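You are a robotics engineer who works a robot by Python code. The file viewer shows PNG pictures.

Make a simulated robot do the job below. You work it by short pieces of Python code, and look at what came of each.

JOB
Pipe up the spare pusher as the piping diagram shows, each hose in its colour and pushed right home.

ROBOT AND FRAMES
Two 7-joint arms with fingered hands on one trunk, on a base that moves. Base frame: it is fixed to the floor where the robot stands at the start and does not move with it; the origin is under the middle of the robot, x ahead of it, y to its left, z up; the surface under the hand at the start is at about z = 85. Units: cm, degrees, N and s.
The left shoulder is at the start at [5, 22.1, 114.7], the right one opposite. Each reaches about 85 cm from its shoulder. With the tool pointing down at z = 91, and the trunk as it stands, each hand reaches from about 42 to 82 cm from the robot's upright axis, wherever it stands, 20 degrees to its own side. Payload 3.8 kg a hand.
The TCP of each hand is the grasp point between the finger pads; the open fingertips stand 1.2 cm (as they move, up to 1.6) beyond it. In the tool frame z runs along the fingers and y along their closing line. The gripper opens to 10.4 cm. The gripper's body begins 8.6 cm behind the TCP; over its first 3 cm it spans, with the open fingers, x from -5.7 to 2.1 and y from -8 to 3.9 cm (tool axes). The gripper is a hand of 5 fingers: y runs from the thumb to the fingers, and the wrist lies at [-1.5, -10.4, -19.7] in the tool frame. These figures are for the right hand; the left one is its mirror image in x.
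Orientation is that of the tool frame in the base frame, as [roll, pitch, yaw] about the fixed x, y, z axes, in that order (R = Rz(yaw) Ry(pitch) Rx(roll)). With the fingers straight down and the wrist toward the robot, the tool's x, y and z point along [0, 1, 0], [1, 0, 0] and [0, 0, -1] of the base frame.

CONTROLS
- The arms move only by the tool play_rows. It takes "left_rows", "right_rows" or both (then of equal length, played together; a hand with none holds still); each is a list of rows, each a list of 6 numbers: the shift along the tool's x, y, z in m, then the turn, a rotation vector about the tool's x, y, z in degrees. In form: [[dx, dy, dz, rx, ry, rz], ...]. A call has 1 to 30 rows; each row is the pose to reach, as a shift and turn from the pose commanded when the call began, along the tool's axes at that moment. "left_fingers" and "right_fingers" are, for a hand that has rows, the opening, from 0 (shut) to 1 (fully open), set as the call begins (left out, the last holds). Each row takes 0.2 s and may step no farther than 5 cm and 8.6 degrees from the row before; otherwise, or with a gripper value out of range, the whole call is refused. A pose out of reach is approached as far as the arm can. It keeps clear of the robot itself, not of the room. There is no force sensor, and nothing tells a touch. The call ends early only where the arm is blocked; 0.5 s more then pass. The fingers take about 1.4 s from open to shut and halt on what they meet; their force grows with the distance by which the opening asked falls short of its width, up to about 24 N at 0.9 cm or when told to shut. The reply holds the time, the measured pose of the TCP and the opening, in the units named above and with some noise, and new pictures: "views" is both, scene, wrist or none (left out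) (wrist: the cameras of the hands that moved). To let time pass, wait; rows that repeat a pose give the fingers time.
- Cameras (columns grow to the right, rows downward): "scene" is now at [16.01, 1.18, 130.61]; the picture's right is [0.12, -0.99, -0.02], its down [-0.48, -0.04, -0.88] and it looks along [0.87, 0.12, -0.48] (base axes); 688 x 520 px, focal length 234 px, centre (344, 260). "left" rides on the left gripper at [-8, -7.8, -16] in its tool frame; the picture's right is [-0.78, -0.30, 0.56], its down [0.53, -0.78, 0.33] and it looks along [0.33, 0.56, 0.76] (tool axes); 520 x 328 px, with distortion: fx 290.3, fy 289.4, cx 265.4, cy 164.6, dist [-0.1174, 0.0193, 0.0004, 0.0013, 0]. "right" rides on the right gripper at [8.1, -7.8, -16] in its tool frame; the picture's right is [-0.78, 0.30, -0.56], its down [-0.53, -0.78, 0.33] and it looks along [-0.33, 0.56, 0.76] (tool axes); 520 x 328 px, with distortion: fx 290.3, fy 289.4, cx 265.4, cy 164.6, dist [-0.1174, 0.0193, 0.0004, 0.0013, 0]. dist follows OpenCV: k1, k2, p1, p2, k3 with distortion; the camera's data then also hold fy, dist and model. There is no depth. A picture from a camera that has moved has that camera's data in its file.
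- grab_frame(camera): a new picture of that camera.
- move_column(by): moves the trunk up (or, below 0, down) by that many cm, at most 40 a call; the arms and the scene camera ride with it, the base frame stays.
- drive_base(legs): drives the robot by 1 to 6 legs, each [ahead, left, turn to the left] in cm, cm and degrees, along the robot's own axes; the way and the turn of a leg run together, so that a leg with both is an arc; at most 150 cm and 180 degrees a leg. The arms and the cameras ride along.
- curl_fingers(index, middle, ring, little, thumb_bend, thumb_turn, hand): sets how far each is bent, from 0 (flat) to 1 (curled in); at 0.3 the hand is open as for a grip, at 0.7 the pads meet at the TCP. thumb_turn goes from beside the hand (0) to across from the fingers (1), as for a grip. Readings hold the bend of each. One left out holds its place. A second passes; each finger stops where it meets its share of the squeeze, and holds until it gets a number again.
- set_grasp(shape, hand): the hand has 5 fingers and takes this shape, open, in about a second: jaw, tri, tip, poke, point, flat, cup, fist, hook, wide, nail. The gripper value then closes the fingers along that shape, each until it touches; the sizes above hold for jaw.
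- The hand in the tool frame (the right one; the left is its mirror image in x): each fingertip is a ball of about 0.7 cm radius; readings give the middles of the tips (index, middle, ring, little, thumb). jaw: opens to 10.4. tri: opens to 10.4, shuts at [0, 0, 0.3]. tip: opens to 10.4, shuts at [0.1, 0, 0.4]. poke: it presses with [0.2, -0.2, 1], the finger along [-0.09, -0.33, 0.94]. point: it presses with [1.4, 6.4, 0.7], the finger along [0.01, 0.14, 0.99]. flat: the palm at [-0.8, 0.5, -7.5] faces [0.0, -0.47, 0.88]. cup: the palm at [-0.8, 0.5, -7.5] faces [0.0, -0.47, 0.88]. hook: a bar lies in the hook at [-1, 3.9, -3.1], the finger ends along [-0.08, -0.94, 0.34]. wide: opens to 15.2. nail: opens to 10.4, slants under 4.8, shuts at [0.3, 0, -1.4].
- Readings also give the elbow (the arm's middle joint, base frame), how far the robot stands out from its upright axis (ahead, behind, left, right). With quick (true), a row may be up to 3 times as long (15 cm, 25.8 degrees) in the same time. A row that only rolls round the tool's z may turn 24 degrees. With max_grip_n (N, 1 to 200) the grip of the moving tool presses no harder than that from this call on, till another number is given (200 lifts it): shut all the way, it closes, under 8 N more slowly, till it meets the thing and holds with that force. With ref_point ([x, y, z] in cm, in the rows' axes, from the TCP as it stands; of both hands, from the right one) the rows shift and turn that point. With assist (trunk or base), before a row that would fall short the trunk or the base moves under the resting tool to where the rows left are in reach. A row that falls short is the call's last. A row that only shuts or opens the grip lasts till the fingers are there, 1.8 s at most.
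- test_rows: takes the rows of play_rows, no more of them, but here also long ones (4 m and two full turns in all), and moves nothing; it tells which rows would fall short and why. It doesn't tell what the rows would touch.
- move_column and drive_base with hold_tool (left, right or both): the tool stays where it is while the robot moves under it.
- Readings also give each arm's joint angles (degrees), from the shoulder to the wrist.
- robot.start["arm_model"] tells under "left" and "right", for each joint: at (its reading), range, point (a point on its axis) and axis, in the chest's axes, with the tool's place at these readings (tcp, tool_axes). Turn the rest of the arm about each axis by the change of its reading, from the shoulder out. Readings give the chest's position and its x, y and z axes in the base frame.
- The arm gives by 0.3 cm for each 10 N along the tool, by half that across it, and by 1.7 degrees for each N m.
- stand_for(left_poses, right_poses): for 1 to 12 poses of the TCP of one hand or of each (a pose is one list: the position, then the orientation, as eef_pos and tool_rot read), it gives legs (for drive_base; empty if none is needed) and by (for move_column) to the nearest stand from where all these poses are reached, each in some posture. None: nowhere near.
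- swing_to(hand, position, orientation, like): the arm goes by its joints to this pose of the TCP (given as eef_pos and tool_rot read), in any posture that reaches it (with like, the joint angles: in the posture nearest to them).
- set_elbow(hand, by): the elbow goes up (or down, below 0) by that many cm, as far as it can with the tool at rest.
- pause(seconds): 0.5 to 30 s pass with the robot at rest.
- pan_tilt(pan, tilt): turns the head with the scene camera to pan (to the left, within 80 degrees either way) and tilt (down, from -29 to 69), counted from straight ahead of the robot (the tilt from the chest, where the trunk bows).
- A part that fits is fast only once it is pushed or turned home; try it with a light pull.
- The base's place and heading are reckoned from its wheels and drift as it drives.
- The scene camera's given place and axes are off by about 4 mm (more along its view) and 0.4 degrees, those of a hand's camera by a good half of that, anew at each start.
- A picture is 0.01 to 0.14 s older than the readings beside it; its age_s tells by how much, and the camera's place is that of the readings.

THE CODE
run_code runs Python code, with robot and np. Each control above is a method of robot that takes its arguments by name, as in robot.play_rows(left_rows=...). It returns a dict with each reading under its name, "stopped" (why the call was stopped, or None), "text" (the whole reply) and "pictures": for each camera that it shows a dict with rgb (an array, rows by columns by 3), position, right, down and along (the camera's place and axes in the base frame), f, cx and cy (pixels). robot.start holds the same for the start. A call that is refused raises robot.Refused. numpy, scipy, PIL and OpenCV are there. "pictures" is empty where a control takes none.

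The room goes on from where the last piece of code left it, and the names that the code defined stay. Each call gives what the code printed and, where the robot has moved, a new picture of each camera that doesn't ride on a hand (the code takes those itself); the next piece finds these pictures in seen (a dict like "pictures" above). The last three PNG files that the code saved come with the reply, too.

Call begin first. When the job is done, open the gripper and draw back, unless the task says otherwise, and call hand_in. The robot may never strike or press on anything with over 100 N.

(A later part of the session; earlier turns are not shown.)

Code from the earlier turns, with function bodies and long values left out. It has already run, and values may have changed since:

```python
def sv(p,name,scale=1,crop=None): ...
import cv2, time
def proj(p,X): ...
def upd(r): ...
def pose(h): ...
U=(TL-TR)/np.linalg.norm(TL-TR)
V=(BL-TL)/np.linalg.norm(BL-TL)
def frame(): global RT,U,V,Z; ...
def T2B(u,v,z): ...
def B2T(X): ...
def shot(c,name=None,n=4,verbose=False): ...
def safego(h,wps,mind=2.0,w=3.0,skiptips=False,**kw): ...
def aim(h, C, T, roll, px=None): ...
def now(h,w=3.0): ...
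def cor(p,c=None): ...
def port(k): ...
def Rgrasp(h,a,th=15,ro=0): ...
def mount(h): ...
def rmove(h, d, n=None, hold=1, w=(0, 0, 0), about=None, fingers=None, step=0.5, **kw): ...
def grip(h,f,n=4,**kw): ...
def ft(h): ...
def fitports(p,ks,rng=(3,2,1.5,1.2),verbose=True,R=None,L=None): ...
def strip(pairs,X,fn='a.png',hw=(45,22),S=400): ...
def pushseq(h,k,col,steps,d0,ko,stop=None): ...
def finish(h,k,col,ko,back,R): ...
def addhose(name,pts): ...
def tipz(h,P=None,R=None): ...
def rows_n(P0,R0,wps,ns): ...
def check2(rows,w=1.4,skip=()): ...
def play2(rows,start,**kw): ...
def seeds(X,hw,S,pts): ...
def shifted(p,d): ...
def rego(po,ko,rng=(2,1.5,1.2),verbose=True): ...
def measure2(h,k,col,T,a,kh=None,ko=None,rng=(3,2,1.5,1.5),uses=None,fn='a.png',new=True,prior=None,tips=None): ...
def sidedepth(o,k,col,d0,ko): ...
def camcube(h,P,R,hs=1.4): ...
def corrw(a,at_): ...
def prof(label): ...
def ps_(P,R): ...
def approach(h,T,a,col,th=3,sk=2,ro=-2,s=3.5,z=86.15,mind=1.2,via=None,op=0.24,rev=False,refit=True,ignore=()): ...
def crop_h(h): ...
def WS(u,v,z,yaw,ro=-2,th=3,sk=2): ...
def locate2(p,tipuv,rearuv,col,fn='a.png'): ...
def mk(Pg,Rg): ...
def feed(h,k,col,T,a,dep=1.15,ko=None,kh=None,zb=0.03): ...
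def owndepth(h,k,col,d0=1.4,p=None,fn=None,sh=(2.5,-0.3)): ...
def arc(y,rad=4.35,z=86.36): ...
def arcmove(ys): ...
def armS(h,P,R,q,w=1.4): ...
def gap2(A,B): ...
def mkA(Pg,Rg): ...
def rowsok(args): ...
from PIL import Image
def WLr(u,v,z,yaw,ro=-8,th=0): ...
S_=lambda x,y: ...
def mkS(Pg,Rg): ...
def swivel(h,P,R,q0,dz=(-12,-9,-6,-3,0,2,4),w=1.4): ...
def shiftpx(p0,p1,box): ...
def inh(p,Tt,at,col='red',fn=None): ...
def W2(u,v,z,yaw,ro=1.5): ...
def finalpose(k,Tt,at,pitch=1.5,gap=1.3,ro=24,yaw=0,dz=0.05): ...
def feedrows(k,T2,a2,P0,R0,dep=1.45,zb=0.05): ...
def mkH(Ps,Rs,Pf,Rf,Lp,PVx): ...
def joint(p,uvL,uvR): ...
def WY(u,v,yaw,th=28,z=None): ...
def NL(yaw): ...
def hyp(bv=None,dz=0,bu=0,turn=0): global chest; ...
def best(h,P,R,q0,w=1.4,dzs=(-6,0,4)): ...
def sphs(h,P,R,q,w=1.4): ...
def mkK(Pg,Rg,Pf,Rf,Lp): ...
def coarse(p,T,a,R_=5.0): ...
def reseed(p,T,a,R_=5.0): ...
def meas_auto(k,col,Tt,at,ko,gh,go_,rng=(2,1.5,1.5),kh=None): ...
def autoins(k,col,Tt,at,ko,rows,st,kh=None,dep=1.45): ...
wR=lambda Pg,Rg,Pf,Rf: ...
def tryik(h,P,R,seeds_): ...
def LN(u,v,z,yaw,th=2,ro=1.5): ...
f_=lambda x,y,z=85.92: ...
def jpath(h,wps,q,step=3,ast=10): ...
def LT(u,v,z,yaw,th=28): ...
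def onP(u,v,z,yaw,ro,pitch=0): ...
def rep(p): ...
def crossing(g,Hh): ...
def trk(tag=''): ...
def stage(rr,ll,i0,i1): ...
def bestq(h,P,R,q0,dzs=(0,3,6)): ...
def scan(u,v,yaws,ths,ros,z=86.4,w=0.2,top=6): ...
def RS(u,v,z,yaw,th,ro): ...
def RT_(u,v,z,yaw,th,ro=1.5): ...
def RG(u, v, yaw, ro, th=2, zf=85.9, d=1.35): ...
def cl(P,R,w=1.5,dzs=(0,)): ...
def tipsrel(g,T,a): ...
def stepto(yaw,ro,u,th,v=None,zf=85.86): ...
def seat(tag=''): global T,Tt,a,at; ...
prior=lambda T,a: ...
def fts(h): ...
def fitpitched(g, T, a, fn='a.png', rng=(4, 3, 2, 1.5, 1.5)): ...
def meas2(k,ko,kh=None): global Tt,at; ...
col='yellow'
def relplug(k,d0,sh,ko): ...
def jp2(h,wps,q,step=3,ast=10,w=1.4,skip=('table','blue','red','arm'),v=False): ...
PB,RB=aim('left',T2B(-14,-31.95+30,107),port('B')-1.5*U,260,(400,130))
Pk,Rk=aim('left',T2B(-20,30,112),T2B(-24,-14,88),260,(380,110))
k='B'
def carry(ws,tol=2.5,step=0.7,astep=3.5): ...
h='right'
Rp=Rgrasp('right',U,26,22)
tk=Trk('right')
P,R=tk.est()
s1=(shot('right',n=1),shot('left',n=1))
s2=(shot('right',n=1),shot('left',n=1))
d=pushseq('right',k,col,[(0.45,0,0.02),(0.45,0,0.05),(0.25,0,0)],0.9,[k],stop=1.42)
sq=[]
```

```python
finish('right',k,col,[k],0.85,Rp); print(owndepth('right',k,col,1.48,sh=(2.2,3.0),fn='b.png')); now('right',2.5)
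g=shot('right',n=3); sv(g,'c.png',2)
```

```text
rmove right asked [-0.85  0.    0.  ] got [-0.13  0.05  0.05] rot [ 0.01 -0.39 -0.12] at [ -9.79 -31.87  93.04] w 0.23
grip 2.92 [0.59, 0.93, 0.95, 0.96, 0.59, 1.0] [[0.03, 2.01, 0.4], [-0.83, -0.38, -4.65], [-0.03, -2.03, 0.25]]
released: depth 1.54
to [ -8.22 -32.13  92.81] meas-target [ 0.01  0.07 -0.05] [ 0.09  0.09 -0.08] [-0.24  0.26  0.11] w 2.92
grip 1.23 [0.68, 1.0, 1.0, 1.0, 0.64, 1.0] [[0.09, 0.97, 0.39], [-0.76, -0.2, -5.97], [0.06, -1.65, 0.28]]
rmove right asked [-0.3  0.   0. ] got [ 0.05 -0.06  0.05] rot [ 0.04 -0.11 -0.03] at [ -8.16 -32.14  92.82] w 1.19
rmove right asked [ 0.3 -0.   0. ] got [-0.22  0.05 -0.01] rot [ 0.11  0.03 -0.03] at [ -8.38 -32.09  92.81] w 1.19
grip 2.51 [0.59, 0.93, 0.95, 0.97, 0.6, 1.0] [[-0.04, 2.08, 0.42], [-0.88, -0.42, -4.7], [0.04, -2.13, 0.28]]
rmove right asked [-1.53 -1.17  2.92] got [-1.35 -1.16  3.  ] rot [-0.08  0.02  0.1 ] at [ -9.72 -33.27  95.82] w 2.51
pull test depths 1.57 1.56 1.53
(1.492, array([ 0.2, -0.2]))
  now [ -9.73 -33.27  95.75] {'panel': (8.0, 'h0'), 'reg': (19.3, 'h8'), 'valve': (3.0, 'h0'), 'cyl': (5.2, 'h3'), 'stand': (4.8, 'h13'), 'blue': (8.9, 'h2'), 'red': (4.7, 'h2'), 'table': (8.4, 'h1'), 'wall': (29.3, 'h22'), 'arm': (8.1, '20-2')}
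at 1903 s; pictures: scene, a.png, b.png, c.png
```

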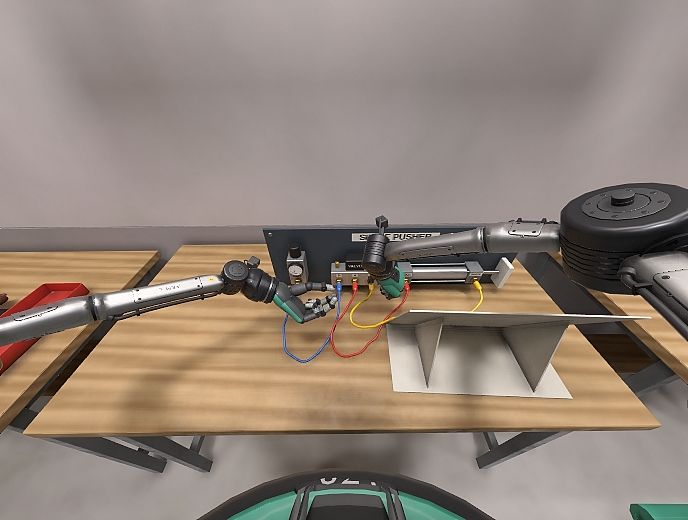

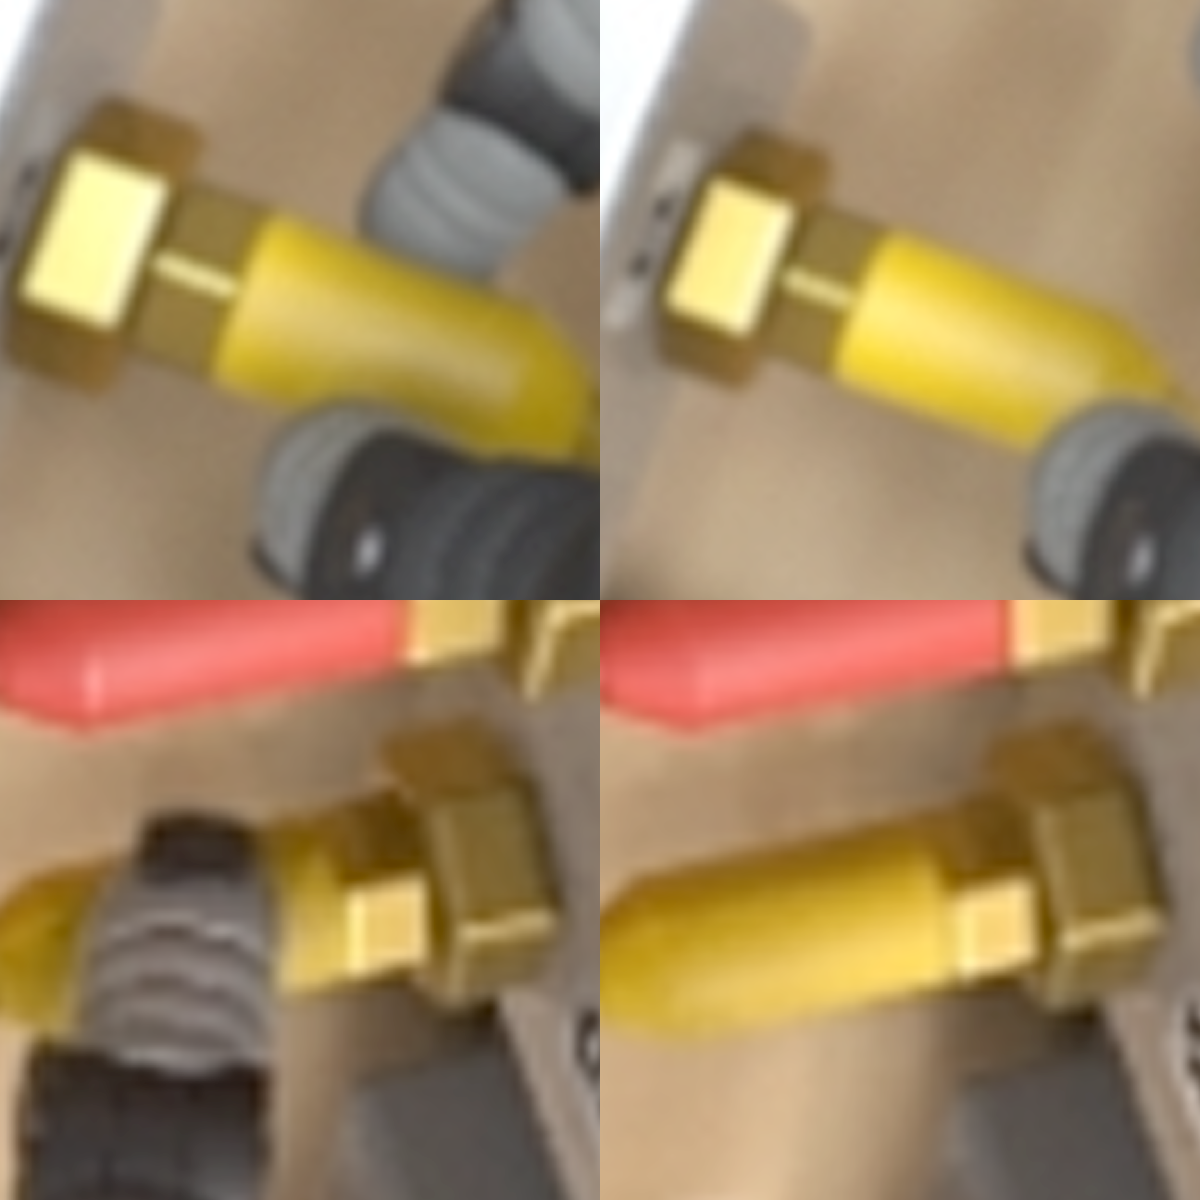

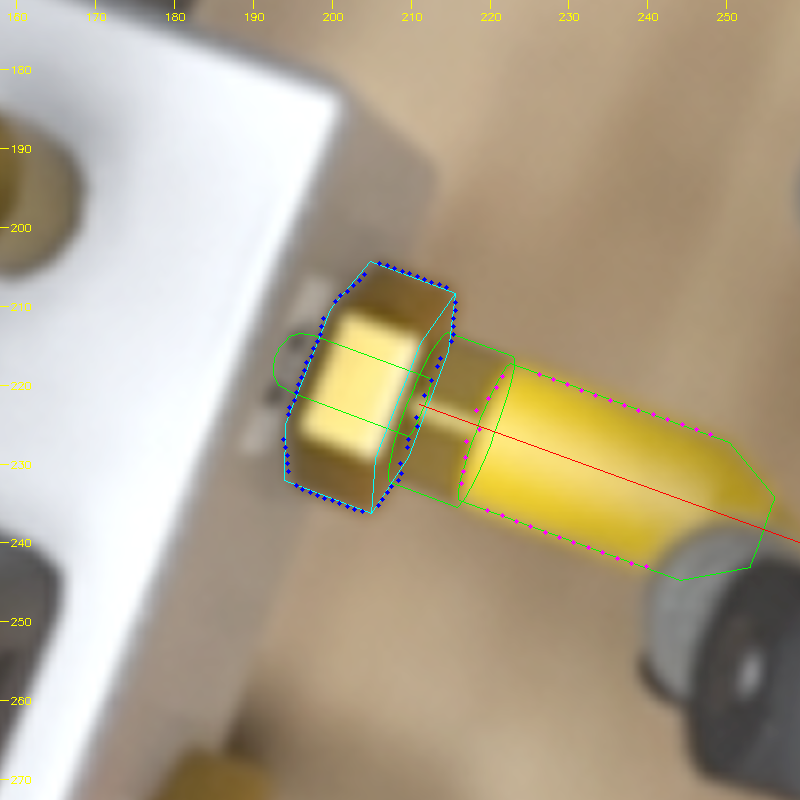

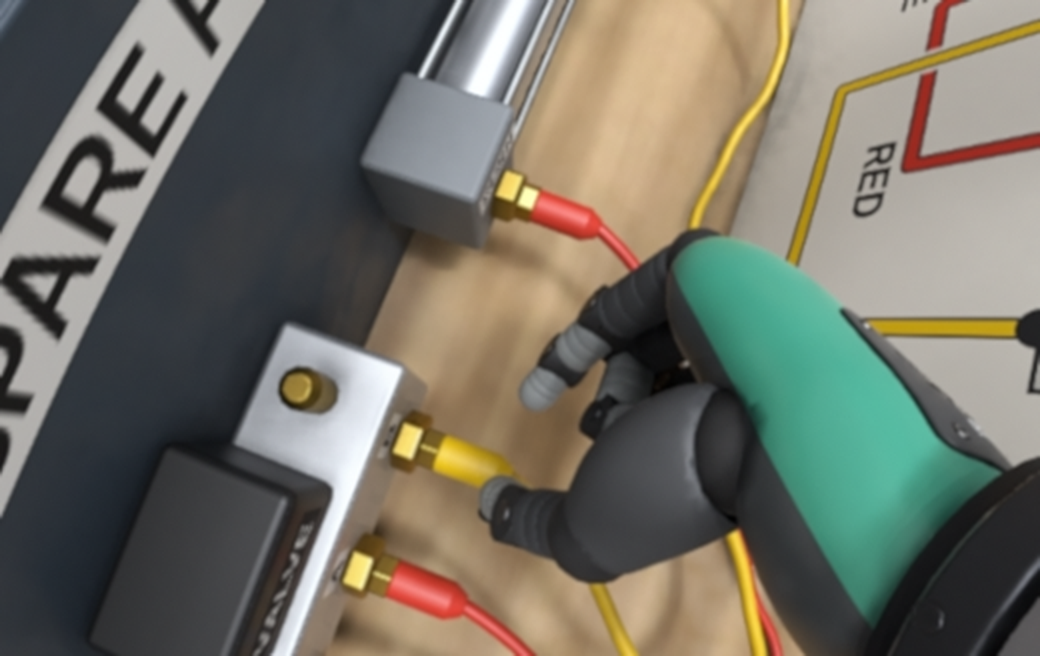

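```python
r=safego('left',[(PB+V*14+[0,0,3]-2*U,RB),(Pk,Rk)],2.0,1.4); assert r
P,R=pose('right'); r=safego('right',[(T2B(-12.5,-33,99.5),Rp)],2.0,2.5); assert r
INS={}
def insp(k,col,dv=-1.5):
    v=B2T(port(k))[1]
    r=safego('right',[(T2B(-12.5,v+dv,99.5),Rp)],2.0,2.5,quiet=True); assert r
    upd(robot.pause(seconds=0.5)); p=shot('right',n=4); INS[k]=p
    print(k,col,owndepth('right',k,col,1.47,p=p,sh=(1.5,2.0),fn='i_%s.png'%k),proj(cor(p),port(k)).round(0)); now('right',2.5)
insp('PUSH','red',0); insp('B','yellow',0); insp('A','red',0); insp('P','blue',0)
Image.fromarray(np.concatenate([np.concatenate([np.asarray(Image.open('i_%s.png'%k_).convert('RGB').resize((600,600))) for k_ in row],1) for row in (('PUSH','B'),('A','P'))])).save('a.png')
```

```text
path: worst clearance ('blue', 9.6, 'h14', 0) ik err 0.01 q end [  61.83   82.04  -87.29   71.98  -33.3    91.   -124.13]
left pos [51.25, 14.05, 105.03] rot [-85.5, 1.6, 175.5] w 1.28 q [57.1, 82.2, -82.6, 72.2, -33.6, 91.1, -124.3] elb [23.69, 23.49, 128.31] t 1905.8
path: worst clearance ('stand', 4.2, 'h13', 1) ik err 0.0 q end [  97.55   24.8  -118.68   94.09 -112.39   73.38   -1.26]
right pos [74.8, -32.01, 99.39] rot [-155.9, -24.0, -4.0] w 2.51 q [99.2, 24.4, -120.1, 94.6, -111.3, 72.8, -0.8] elb [52.52, -56.99, 133.9] t 1906.8
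path: worst clearance ('stand', 4.3, 'h13', 0) ik err 0.0 q end [ 102.46   39.29 -124.48  100.51 -114.62   67.73   -7.98]
PUSH red (1.437, array([-1.2, -0.2])) [192. 199.]
  now [-12.54 -43.27  99.68] {'panel': (10.8, 'h0'), 'reg': (29.7, 'h8'), 'valve': (10.4, 'h2'), 'cyl': (6.4, 'h0'), 'stand': (4.6, 'h18'), 'blue': (19.8, 'h2'), 'red': (5.9, 'h1'), 'table': (12.3, 'h1'), 'wall': (32.1, 'h22'), 'arm': (50.5, '21-2')}
path: worst clearance ('stand', 4.2, 'h13', 3) ik err 0.0 q end [  98.07   22.77 -118.71   93.22 -111.24   73.72   -0.6 ]
B yellow (1.539, array([-0.2,  0.5])) [195. 192.]
  now [-12.46 -31.67  99.51] {'panel': (10.7, 'h0'), 'reg': (18.8, 'h7'), 'valve': (6.2, 'h0'), 'cyl': (9.3, 'h3'), 'stand': (4.2, 'h13'), 'blue': (10.2, 'h2'), 'red': (7.2, 'h2'), 'table': (12.1, 'h1'), 'wall': (32.0, 'h22'), 'arm': (39.5, '21-2')}
path: worst clearance ('stand', 4.7, 'h16', 0) ik err 0.0 q end [  96.06   14.9  -116.62   87.58 -109.66   75.8     1.02]
A red (1.442, array([-1.3, -0.1])) [191. 196.]
  now [-12.61 -27.01  99.4 ] {'panel': (10.9, 'h0'), 'reg': (14.6, 'h7'), 'valve': (6.4, 'h0'), 'cyl': (12.4, 'h3'), 'stand': (5.7, 'h16'), 'blue': (7.6, 'h2'), 'red': (5.3, 'h1'), 'table': (12.0, 'h1'), 'wall': (32.2, 'h22'), 'arm': (35.2, '21-2')}
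path: worst clearance ('red', 5.1, 'h1', 0) ik err 0.01 q end [  94.07    6.56 -114.54   80.43 -108.14   78.      1.58]
P blue (1.48, array([ 0. , -0.1])) [194. 195.]
  now [-12.38 -21.73  99.39] {'panel': (10.6, 'h0'), 'reg': (9.9, 'h2'), 'valve': (6.1, 'h0'), 'cyl': (16.3, 'h5'), 'stand': (9.9, 'h16'), 'blue': (5.5, 'h1'), 'red': (5.8, 'h1'), 'table': (12.0, 'h1'), 'wall': (31.9, 'h22'), 'arm': (30.1, '21-2')}
at 1914 s; pictures: scene, i_A.png, i_P.png, a.png
```

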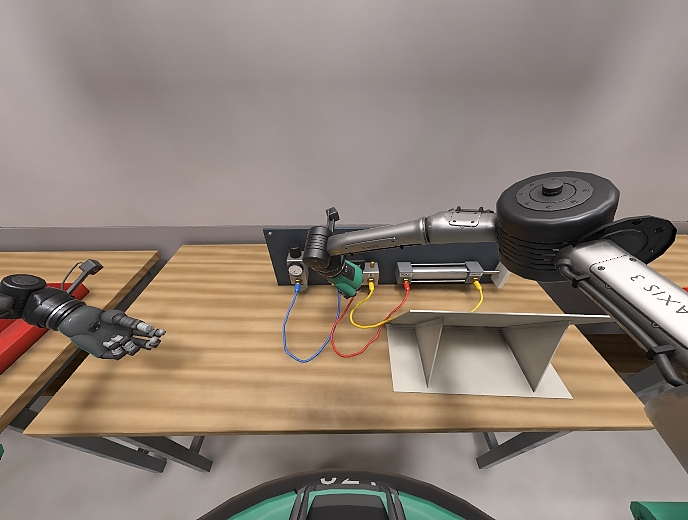

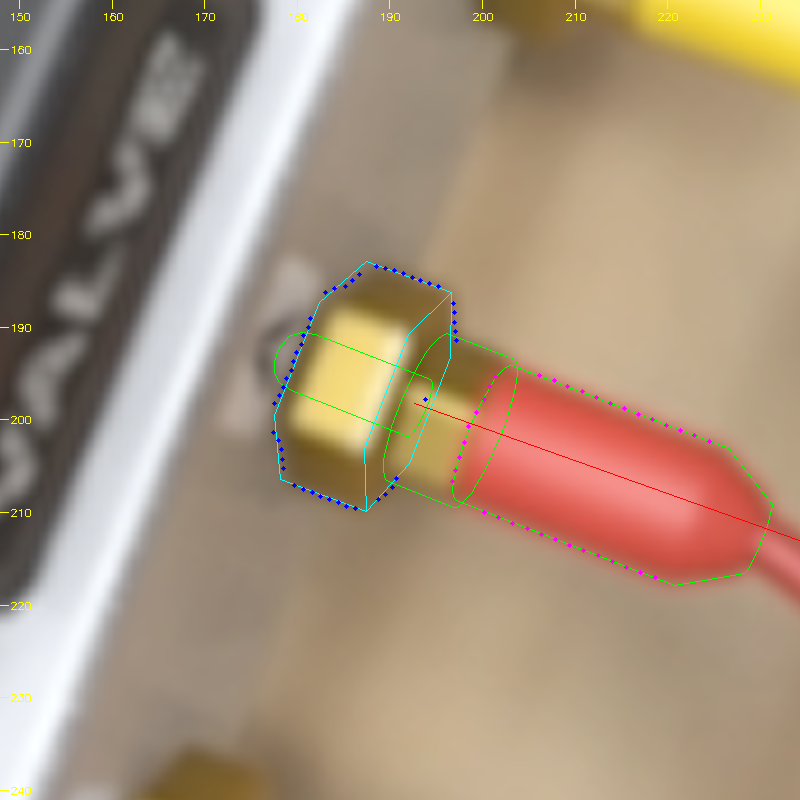

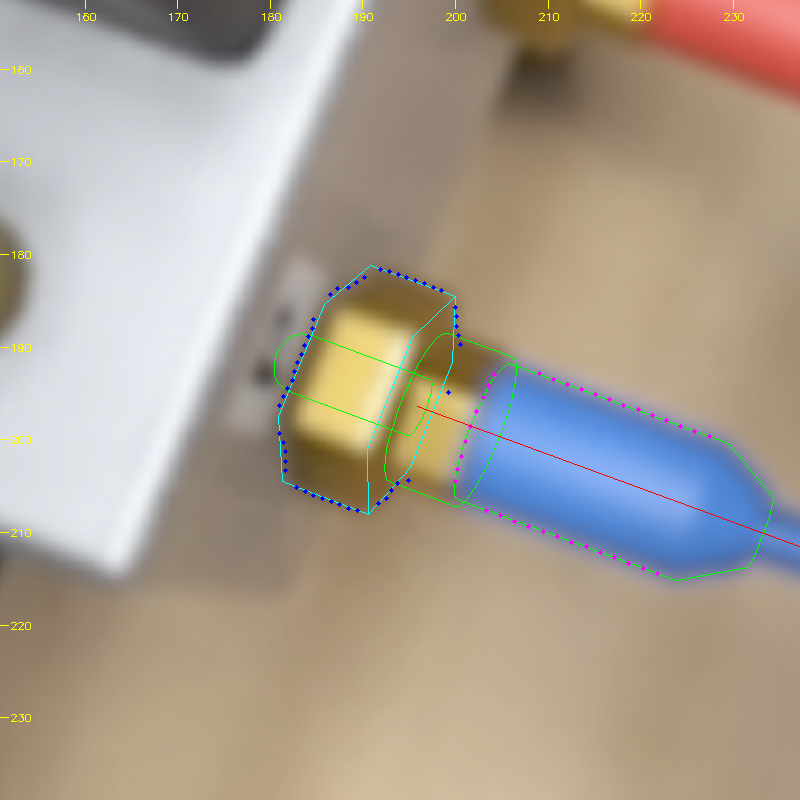

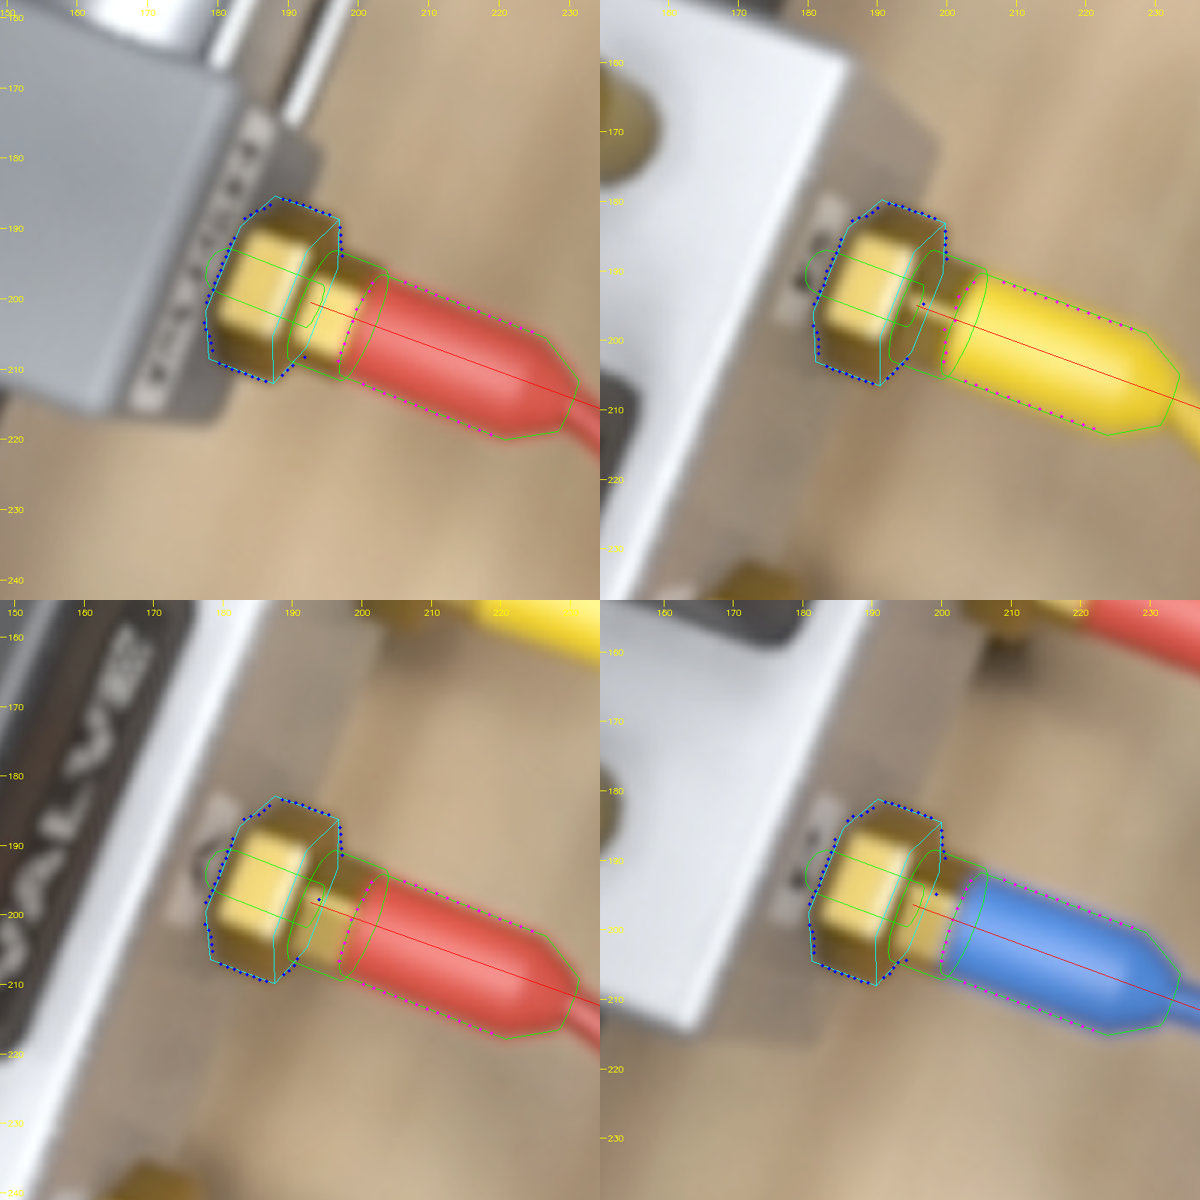

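```python
Re=Rgrasp('right',U,4,18); tcam=mount('right')[0]; EO={}
def edgeon(k):
    v=B2T(port(k))[1]; off=RT.T@(Re@tcam); Pe=T2B(-6.05-off[0],v-1.0,97.8)
    r=safego('right',[(Pe,Re)],2.0,2.5,quiet=True); assert r
    upd(robot.pause(seconds=0.5)); p=shot('right',n=8); EO[k]=p; print(k,B2T(p['position']).round(2),proj(cor(p),port(k)).round(0)); now('right',2.5)
def rect(p,k,S=90,sh=(1.5,2)):
    # picture resampled on the level plane through the port's axis: columns along the axis
    q=fitports(shifted(cor(p),sh),[k],rng=(4,3,2,1.5,1.2),verbose=False)
    s=np.arange(-1.2*S,5.0*S)/S; l=np.arange(-1.3*S,1.3*S)/S; ss,ll=np.meshgrid(s,l)
    X=port(k)-ss.reshape(-1,1)*U+ll.reshape(-1,1)*V; uv=np.asarray(proj(q,X),np.float32).reshape(*ss.shape,2)
    return cv2.remap(np.asarray(p['rgb']),uv[...,0],uv[...,1],cv2.INTER_CUBIC)
for k_ in ('P','A','B','PUSH'): edgeon(k_)
Image.fromarray(np.concatenate([rect(EO[k_],k_,110) for k_ in ('P','A','B','PUSH')])).save('a.png')
```

```text
path: worst clearance ('red', 4.1, 'h0', 2) ik err 0.02 q end [  89.      1.29 -110.16   60.03  -94.34   86.08  -28.98]
P [ -6.19 -20.63 116.01] [157. 185.]
  now [-13.03 -22.95  97.8 ] {'panel': (6.5, 'h22'), 'reg': (10.7, 'h7'), 'valve': (6.3, 'h0'), 'cyl': (14.5, 'h5'), 'stand': (9.5, 'h13'), 'blue': (4.7, 'h0'), 'red': (4.1, 'h0'), 'table': (10.8, 'h1'), 'wall': (25.6, 'h22'), 'arm': (32.9, '21-2')}
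path: worst clearance ('red', 3.6, 'h0', 0) ik err 0.01 q end [  91.07   10.03 -111.84   68.65  -94.77   84.24  -29.12]
A [ -5.89 -25.82 116.11] [156. 189.]
  now [-12.85 -28.19  97.92] {'panel': (6.4, 'h22'), 'reg': (15.0, 'h8'), 'valve': (6.2, 'h0'), 'cyl': (10.5, 'h5'), 'stand': (6.5, 'h13'), 'blue': (6.8, 'h2'), 'red': (4.6, 'h0'), 'table': (10.9, 'h1'), 'wall': (25.3, 'h22'), 'arm': (37.5, '21-2')}
path: worst clearance ('red', 5.3, 'h2', 0) ik err 0.01 q end [  92.43   18.09 -112.97   74.94  -96.11   82.76  -30.67]
B [ -6.3  -30.47 116.08] [155. 182.]
  now [-13.07 -32.76  97.92] {'panel': (6.5, 'h22'), 'reg': (19.2, 'h8'), 'valve': (6.4, 'h0'), 'cyl': (8.0, 'h3'), 'stand': (5.6, 'h11'), 'blue': (9.9, 'h2'), 'red': (6.4, 'h2'), 'table': (10.9, 'h1'), 'wall': (25.6, 'h22'), 'arm': (41.6, '21-2')}
path: worst clearance ('red', 3.9, 'h0', 2) ik err 0.0 q end [  96.35   33.71 -117.47   83.    -97.81   78.47  -37.86]
PUSH [ -6.19 -41.77 115.86] [154. 186.]
  now [-12.9  -44.24  97.64] {'panel': (6.2, 'h22'), 'reg': (28.8, 'h21'), 'valve': (10.6, 'h2'), 'cyl': (6.2, 'h0'), 'stand': (6.1, 'h11'), 'blue': (19.8, 'h2'), 'red': (4.6, 'h0'), 'table': (10.6, 'h1'), 'wall': (25.5, 'h22'), 'arm': (52.2, '21-2')}
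at 1920 s; pictures: scene, a.png
```

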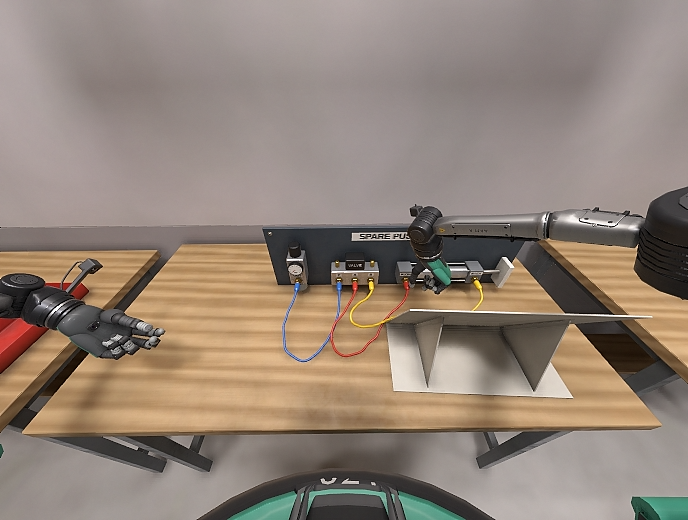

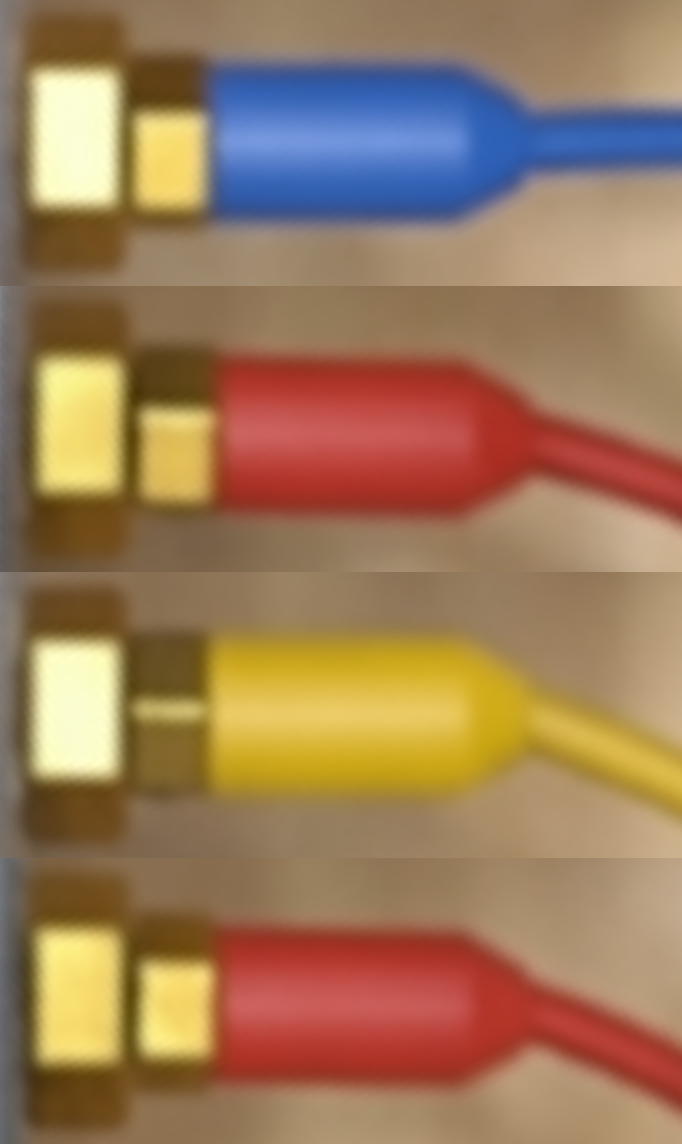

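```python
edgeon('BACK'); print('BACK',owndepth('right','BACK','yellow',1.47,p=EO['BACK'],sh=(1.5,2.0)))
# OUT from the side with the left camera (the gauge hides it from above)
Po,Ro=aim('left',T2B(-7.5,16,103),port('OUT')-1.5*U,260,(420,130)); print(B2T(Po))
r=safego('left',[(T2B(-22,8,106),Ro),(Po,Ro)],2.5,1.4)
if r:
    upd(robot.pause(seconds=0.5)); EO['OUT']=shot('left',n=8); print(B2T(EO['OUT']['position'])); print(sidedepth('left','OUT','blue',1.40,['OUT'])[:2])
    c_=proj(cor(EO['OUT']),port('OUT')-1.5*U); sv(EO['OUT'],'b.png',9,(int(c_[0]-45),int(c_[1]-30),int(c_[0]+45),int(c_[1]+30)))
Image.fromarray(np.concatenate([rect(EO[k_],k_,110) for k_ in ('B','BACK')])).save('a.png')
```

```text
path: worst clearance ('cyl', 4.6, 'h5', 7) ik err 0.01 q end [  97.24   54.25 -120.21   74.48  -99.46   70.45  -64.72]
BACK [ -5.7 -63.6 115.8] [160. 186.]
  now [-12.74 -65.91  97.65] {'panel': (6.1, 'h22'), 'reg': (48.3, 'h21'), 'valve': (29.6, 'h7'), 'cyl': (4.4, 'h5'), 'stand': (7.0, 'h11'), 'blue': (40.6, 'h7'), 'red': (20.7, 'h2'), 'table': (10.7, 'h1'), 'wall': (25.2, 'h22'), 'arm': (73.0, '21-0')}
BACK (1.521, array([-0.3, -0.4]))
[-17.61   1.08  95.52]
path: worst clearance ('table', 5.3, 'h6', 8) ik err 0.01 q end [  60.24   50.59  -86.63   51.68  -35.56   78.18 -119.65]
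left pos [66.03, 1.53, 95.34] rot [-87.5, 2.9, 177.1] w 1.28 q [59.5, 49.9, -85.3, 50.4, -36.5, 78.9, -119.7] elb [36.56, 16.55, 120.24] t 1925.0
[ -7.24  16.19 102.84]
(np.float64(2.135318587098579), np.float64(0.2683266008050145))
at 1926 s; pictures: scene, b.png, a.png
```

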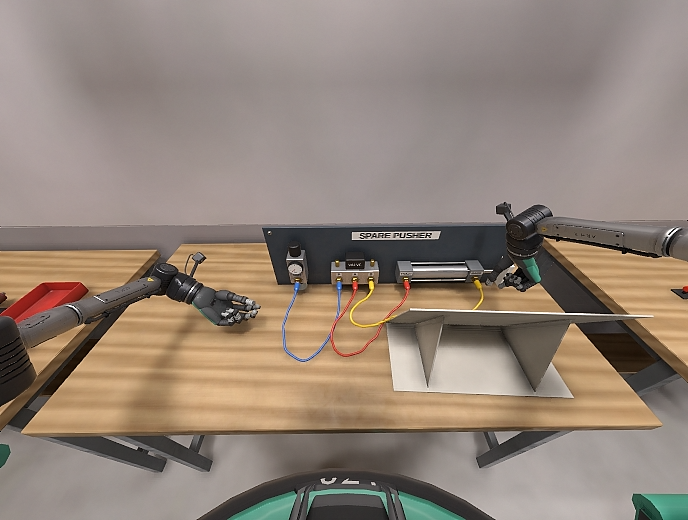

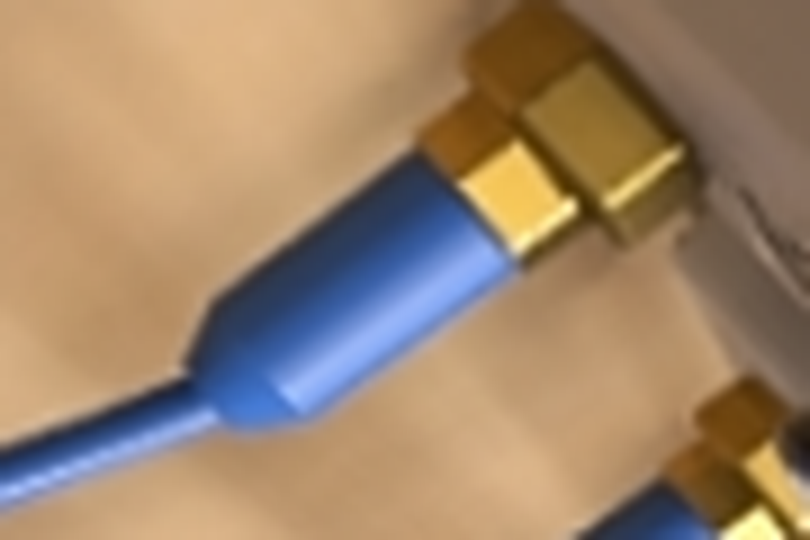

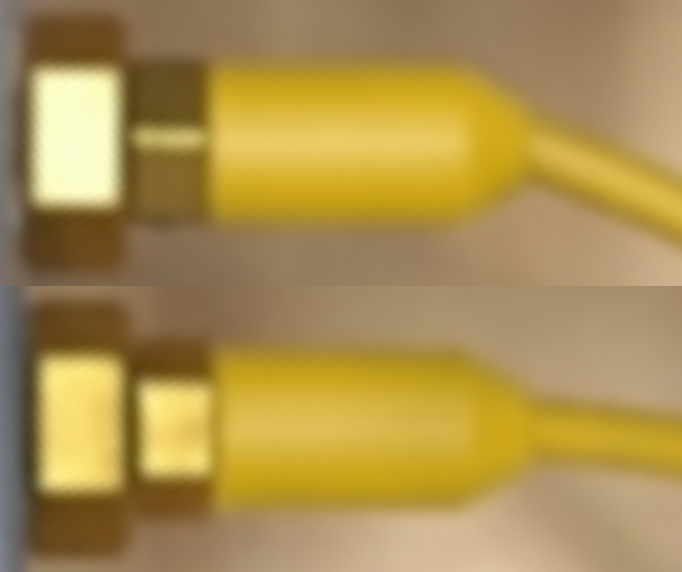

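```python
p=EO['OUT']; pc=cor(p); x0,y0=int(c_[0]-45),int(c_[1]-30)
face=np.array([x0+550/9-0.5,y0+150/9-0.5]); sh=face-proj(pc,port('OUT')); print(sh)
print(owndepth('left','OUT','blue',1.40,p=p,sh=tuple(sh),fn='a.png'))
```

```text
[-0.12 -2.54]
(2.082, array([-1.1,  0.2]))
at 1926 s; pictures: a.png
```

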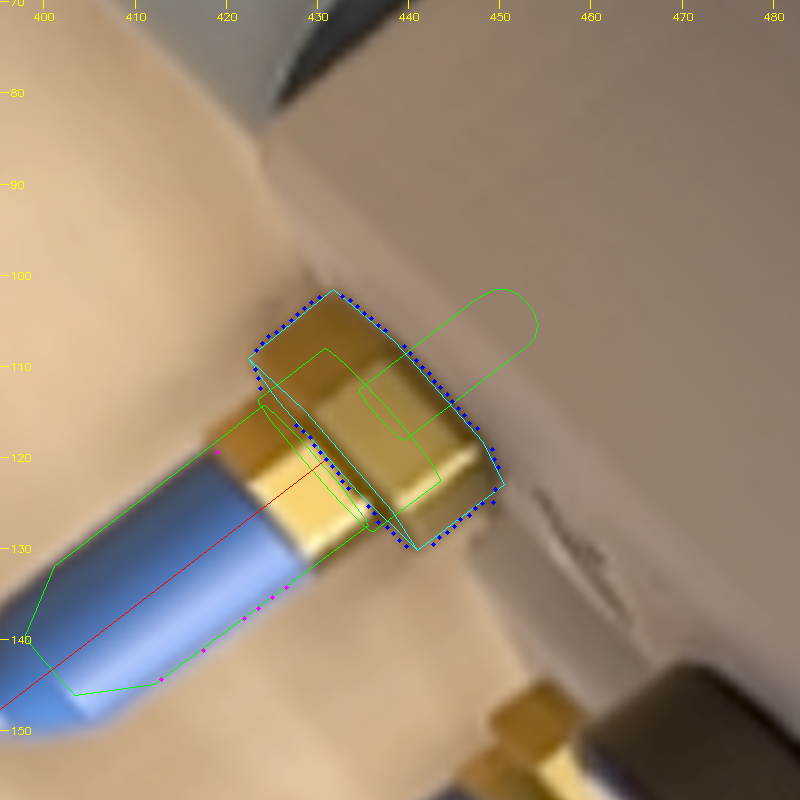

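```python
q=fitports(shifted(cor(p),tuple(sh)),['OUT'],rng=(4,3,2,1.5,1.2),verbose=False); S=110
d_=port('OUT')-np.asarray(q['position']); d_-=U*(d_@U); d_/=np.linalg.norm(d_); e_=np.cross(U,d_)
s=np.arange(-1.2*S,5.0*S)/S; l=np.arange(-1.3*S,1.3*S)/S; ss,ll=np.meshgrid(s,l)
X=port('OUT')-ss.reshape(-1,1)*U+ll.reshape(-1,1)*e_-np.sqrt(np.clip(0.72**2-ll.reshape(-1,1)**2,0,None))*d_
uv=np.asarray(proj(q,X),np.float32).reshape(*ss.shape,2); im=cv2.remap(np.asarray(p['rgb']),uv[...,0],uv[...,1],cv2.INTER_CUBIC)
imP=rect(EO['P'],'P',110)
for nm,I in (('OUT',im),('P',imP)):
    pr=(I[110:176,:,2].astype(float)-I[110:176,:,0]).mean(0); lo,hi=pr[160:185].mean(),pr[240:280].mean(); j=160+np.argmax(pr[160:]>(lo+hi)/2); print(nm,'sleeve starts %.2f cm from nut face -> depth %.2f'%(s[j],2.2-s[j]))
Image.fromarray(np.concatenate([im,imP])).save('a.png')
```

```text
OUT sleeve starts 0.71 cm from nut face -> depth 1.49
P sleeve starts 0.69 cm from nut face -> depth 1.51
at 1926 s; pictures: a.png
```

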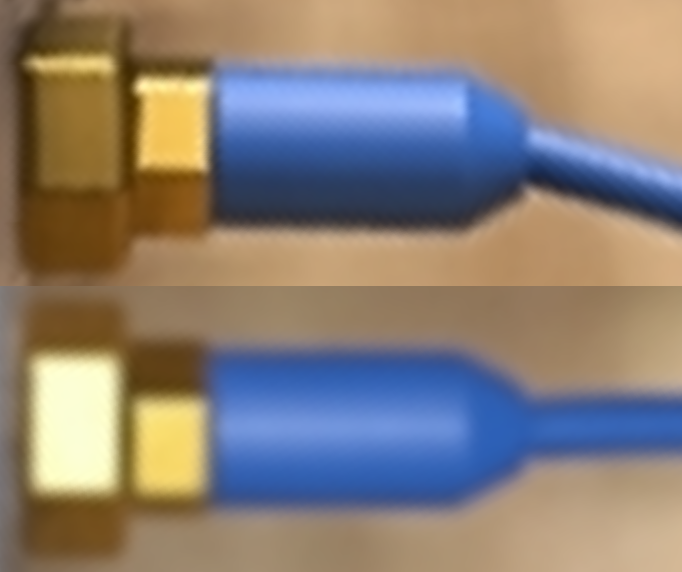

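```python
r=safego('left',[(T2B(-24,9,106),Ro),(T2B(-36,15,114),Rk)],2.5,1.4); assert r
P,R=pose('right'); r=safego('right',[(P+[0,0,8]-0.5*U,R),(T2B(-15,-68,122),R),(T2B(-26,-72,126),R)],2.5,2.5); assert r
for h in ('left','right'):
    upd(robot.set_grasp(shape='jaw',hand=h)); grip(h,1,4); now(h,10.4)
upd(robot.pause(seconds=3))
sc=shot('scene',n=5); sv(sc,'a.png',4,(250,215,660,410)); scc=cor(dict(sc,cam='scene'))
s0=robot.start['pictures']['scene']; sv(s0,'b.png',1.6)
print('stand foot now',proj(scc,T2B(-16.3,-36,85.4)),proj(scc,T2B(-18,-77,85.4)))
```

```text
path: worst clearance ('table', 7.3, 'h6', 0) ik err 0.01 q end [  65.71   99.22  -81.79   91.15  -32.66   94.42 -115.18]
left pos [46.23, 13.12, 114.35] rot [-86.2, 1.6, 175.8] w 1.28 q [67.2, 99.8, -82.9, 91.9, -32.8, 94.1, -114.7] elb [16.1, 23.26, 132.3] t 1928.2
path: worst clearance ('cyl', 5.3, 'h3', 0) ik err 0.01 q end [ 133.97   80.25 -110.8    96.27 -101.06  111.56  -80.33]
right pos [65.23, -72.1, 126.04] rot [-161.9, -3.9, 4.9] w 2.51 q [130.0, 81.4, -106.4, 97.6, -101.8, 112.2, -79.9] elb [32.81, -77.32, 135.53] t 1931.5
grip 9.75 [0.3, 0.3, 0.3, 0.32, 0.34, 0.97] [[-0.63, 5.79, 0.25], [1.03, 5.89, 0.4], [0.02, -5.89, 0.11]]
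  now [-36.05  14.99 114.19] {'panel': (37.1, 'h0'), 'reg': (36.0, 'h0'), 'valve': (46.1, 'h0'), 'cyl': (63.1, 'h0'), 'stand': (48.9, 'h0'), 'blue': (30.6, 'h0'), 'red': (42.0, 'h0'), 'table': (20.7, 'h4'), 'wall': (44.5, 'h22'), 'arm': (81.4, '2-21')}
grip 10.13 [0.31, 0.3, 0.3, 0.31, 0.3, 0.97] [[0.6, 5.77, 0.32], [-1.12, 5.89, 0.38], [0.01, -5.98, 0.14]]
  now [-26.35 -71.88 126.02] {'panel': (28.6, 'h0'), 'reg': (62.6, 'h2'), 'valve': (47.9, 'h2'), 'cyl': (29.4, 'h0'), 'stand': (12.8, 'h1'), 'blue': (57.5, 'h2'), 'red': (44.2, 'h2'), 'table': (37.8, 'h1'), 'wall': (38.8, 'h22'), 'arm': (80.5, '7-2')}
stand foot now [386.11 322.08] [523.08 324.58]
at 1939 s; pictures: scene, a.png, b.png
```

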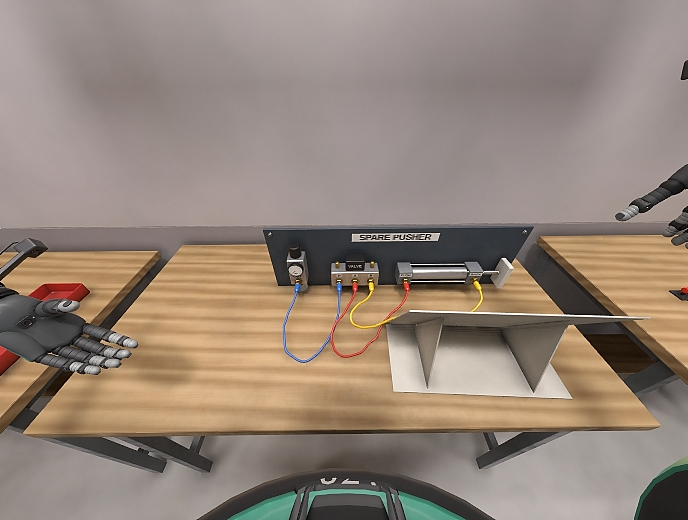

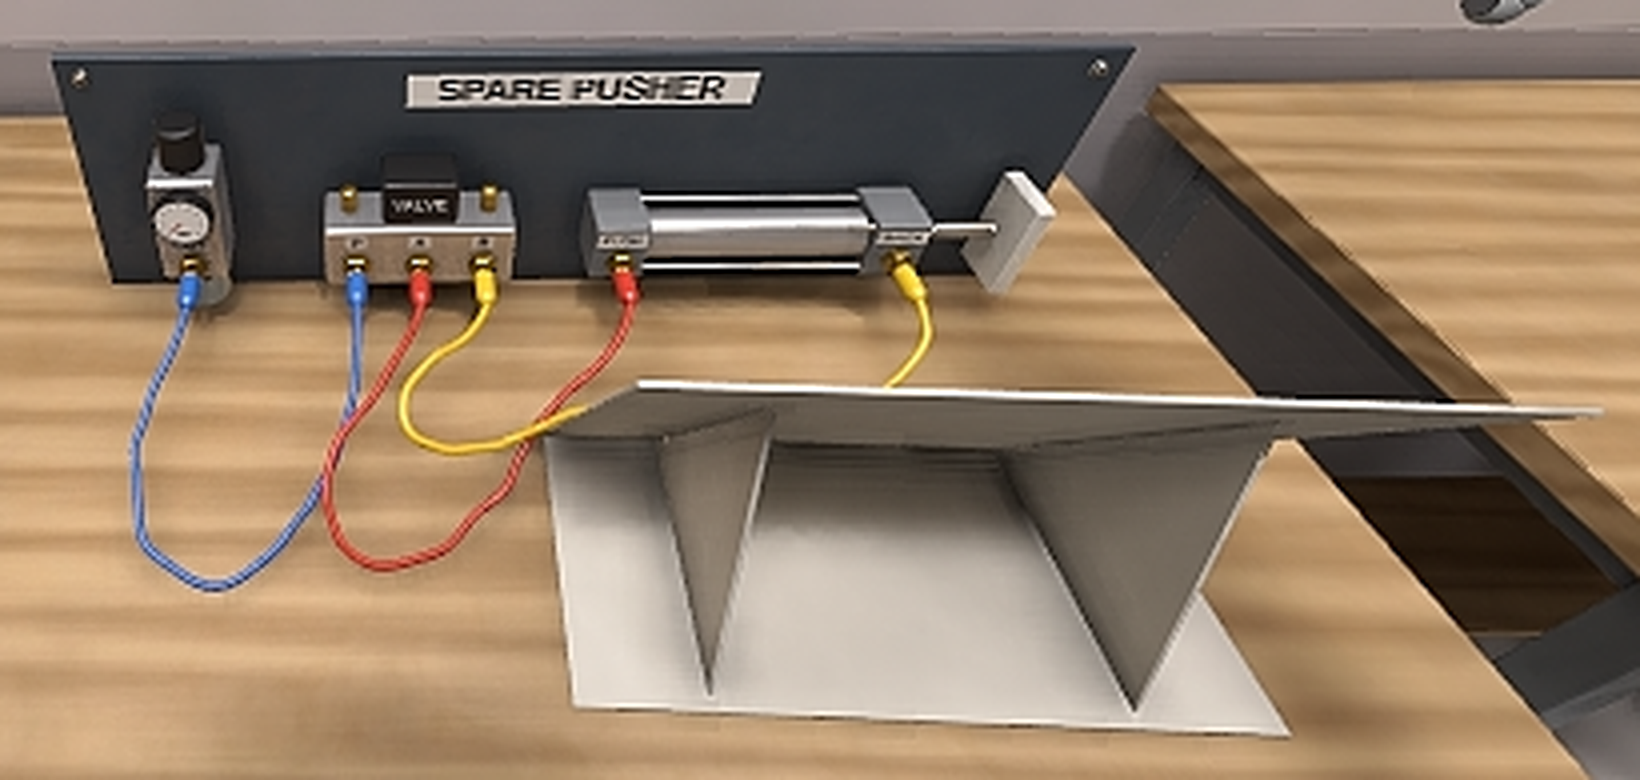

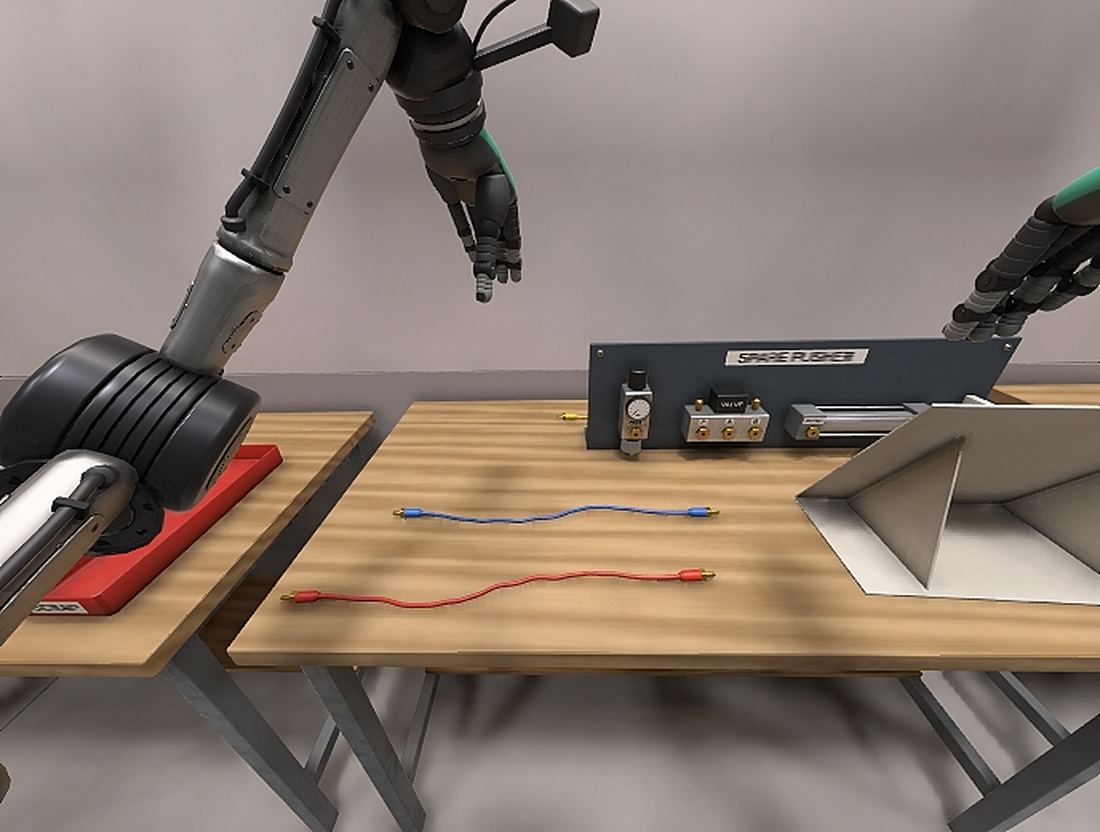

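Request:
hand_in()

```text
Handed in.
```

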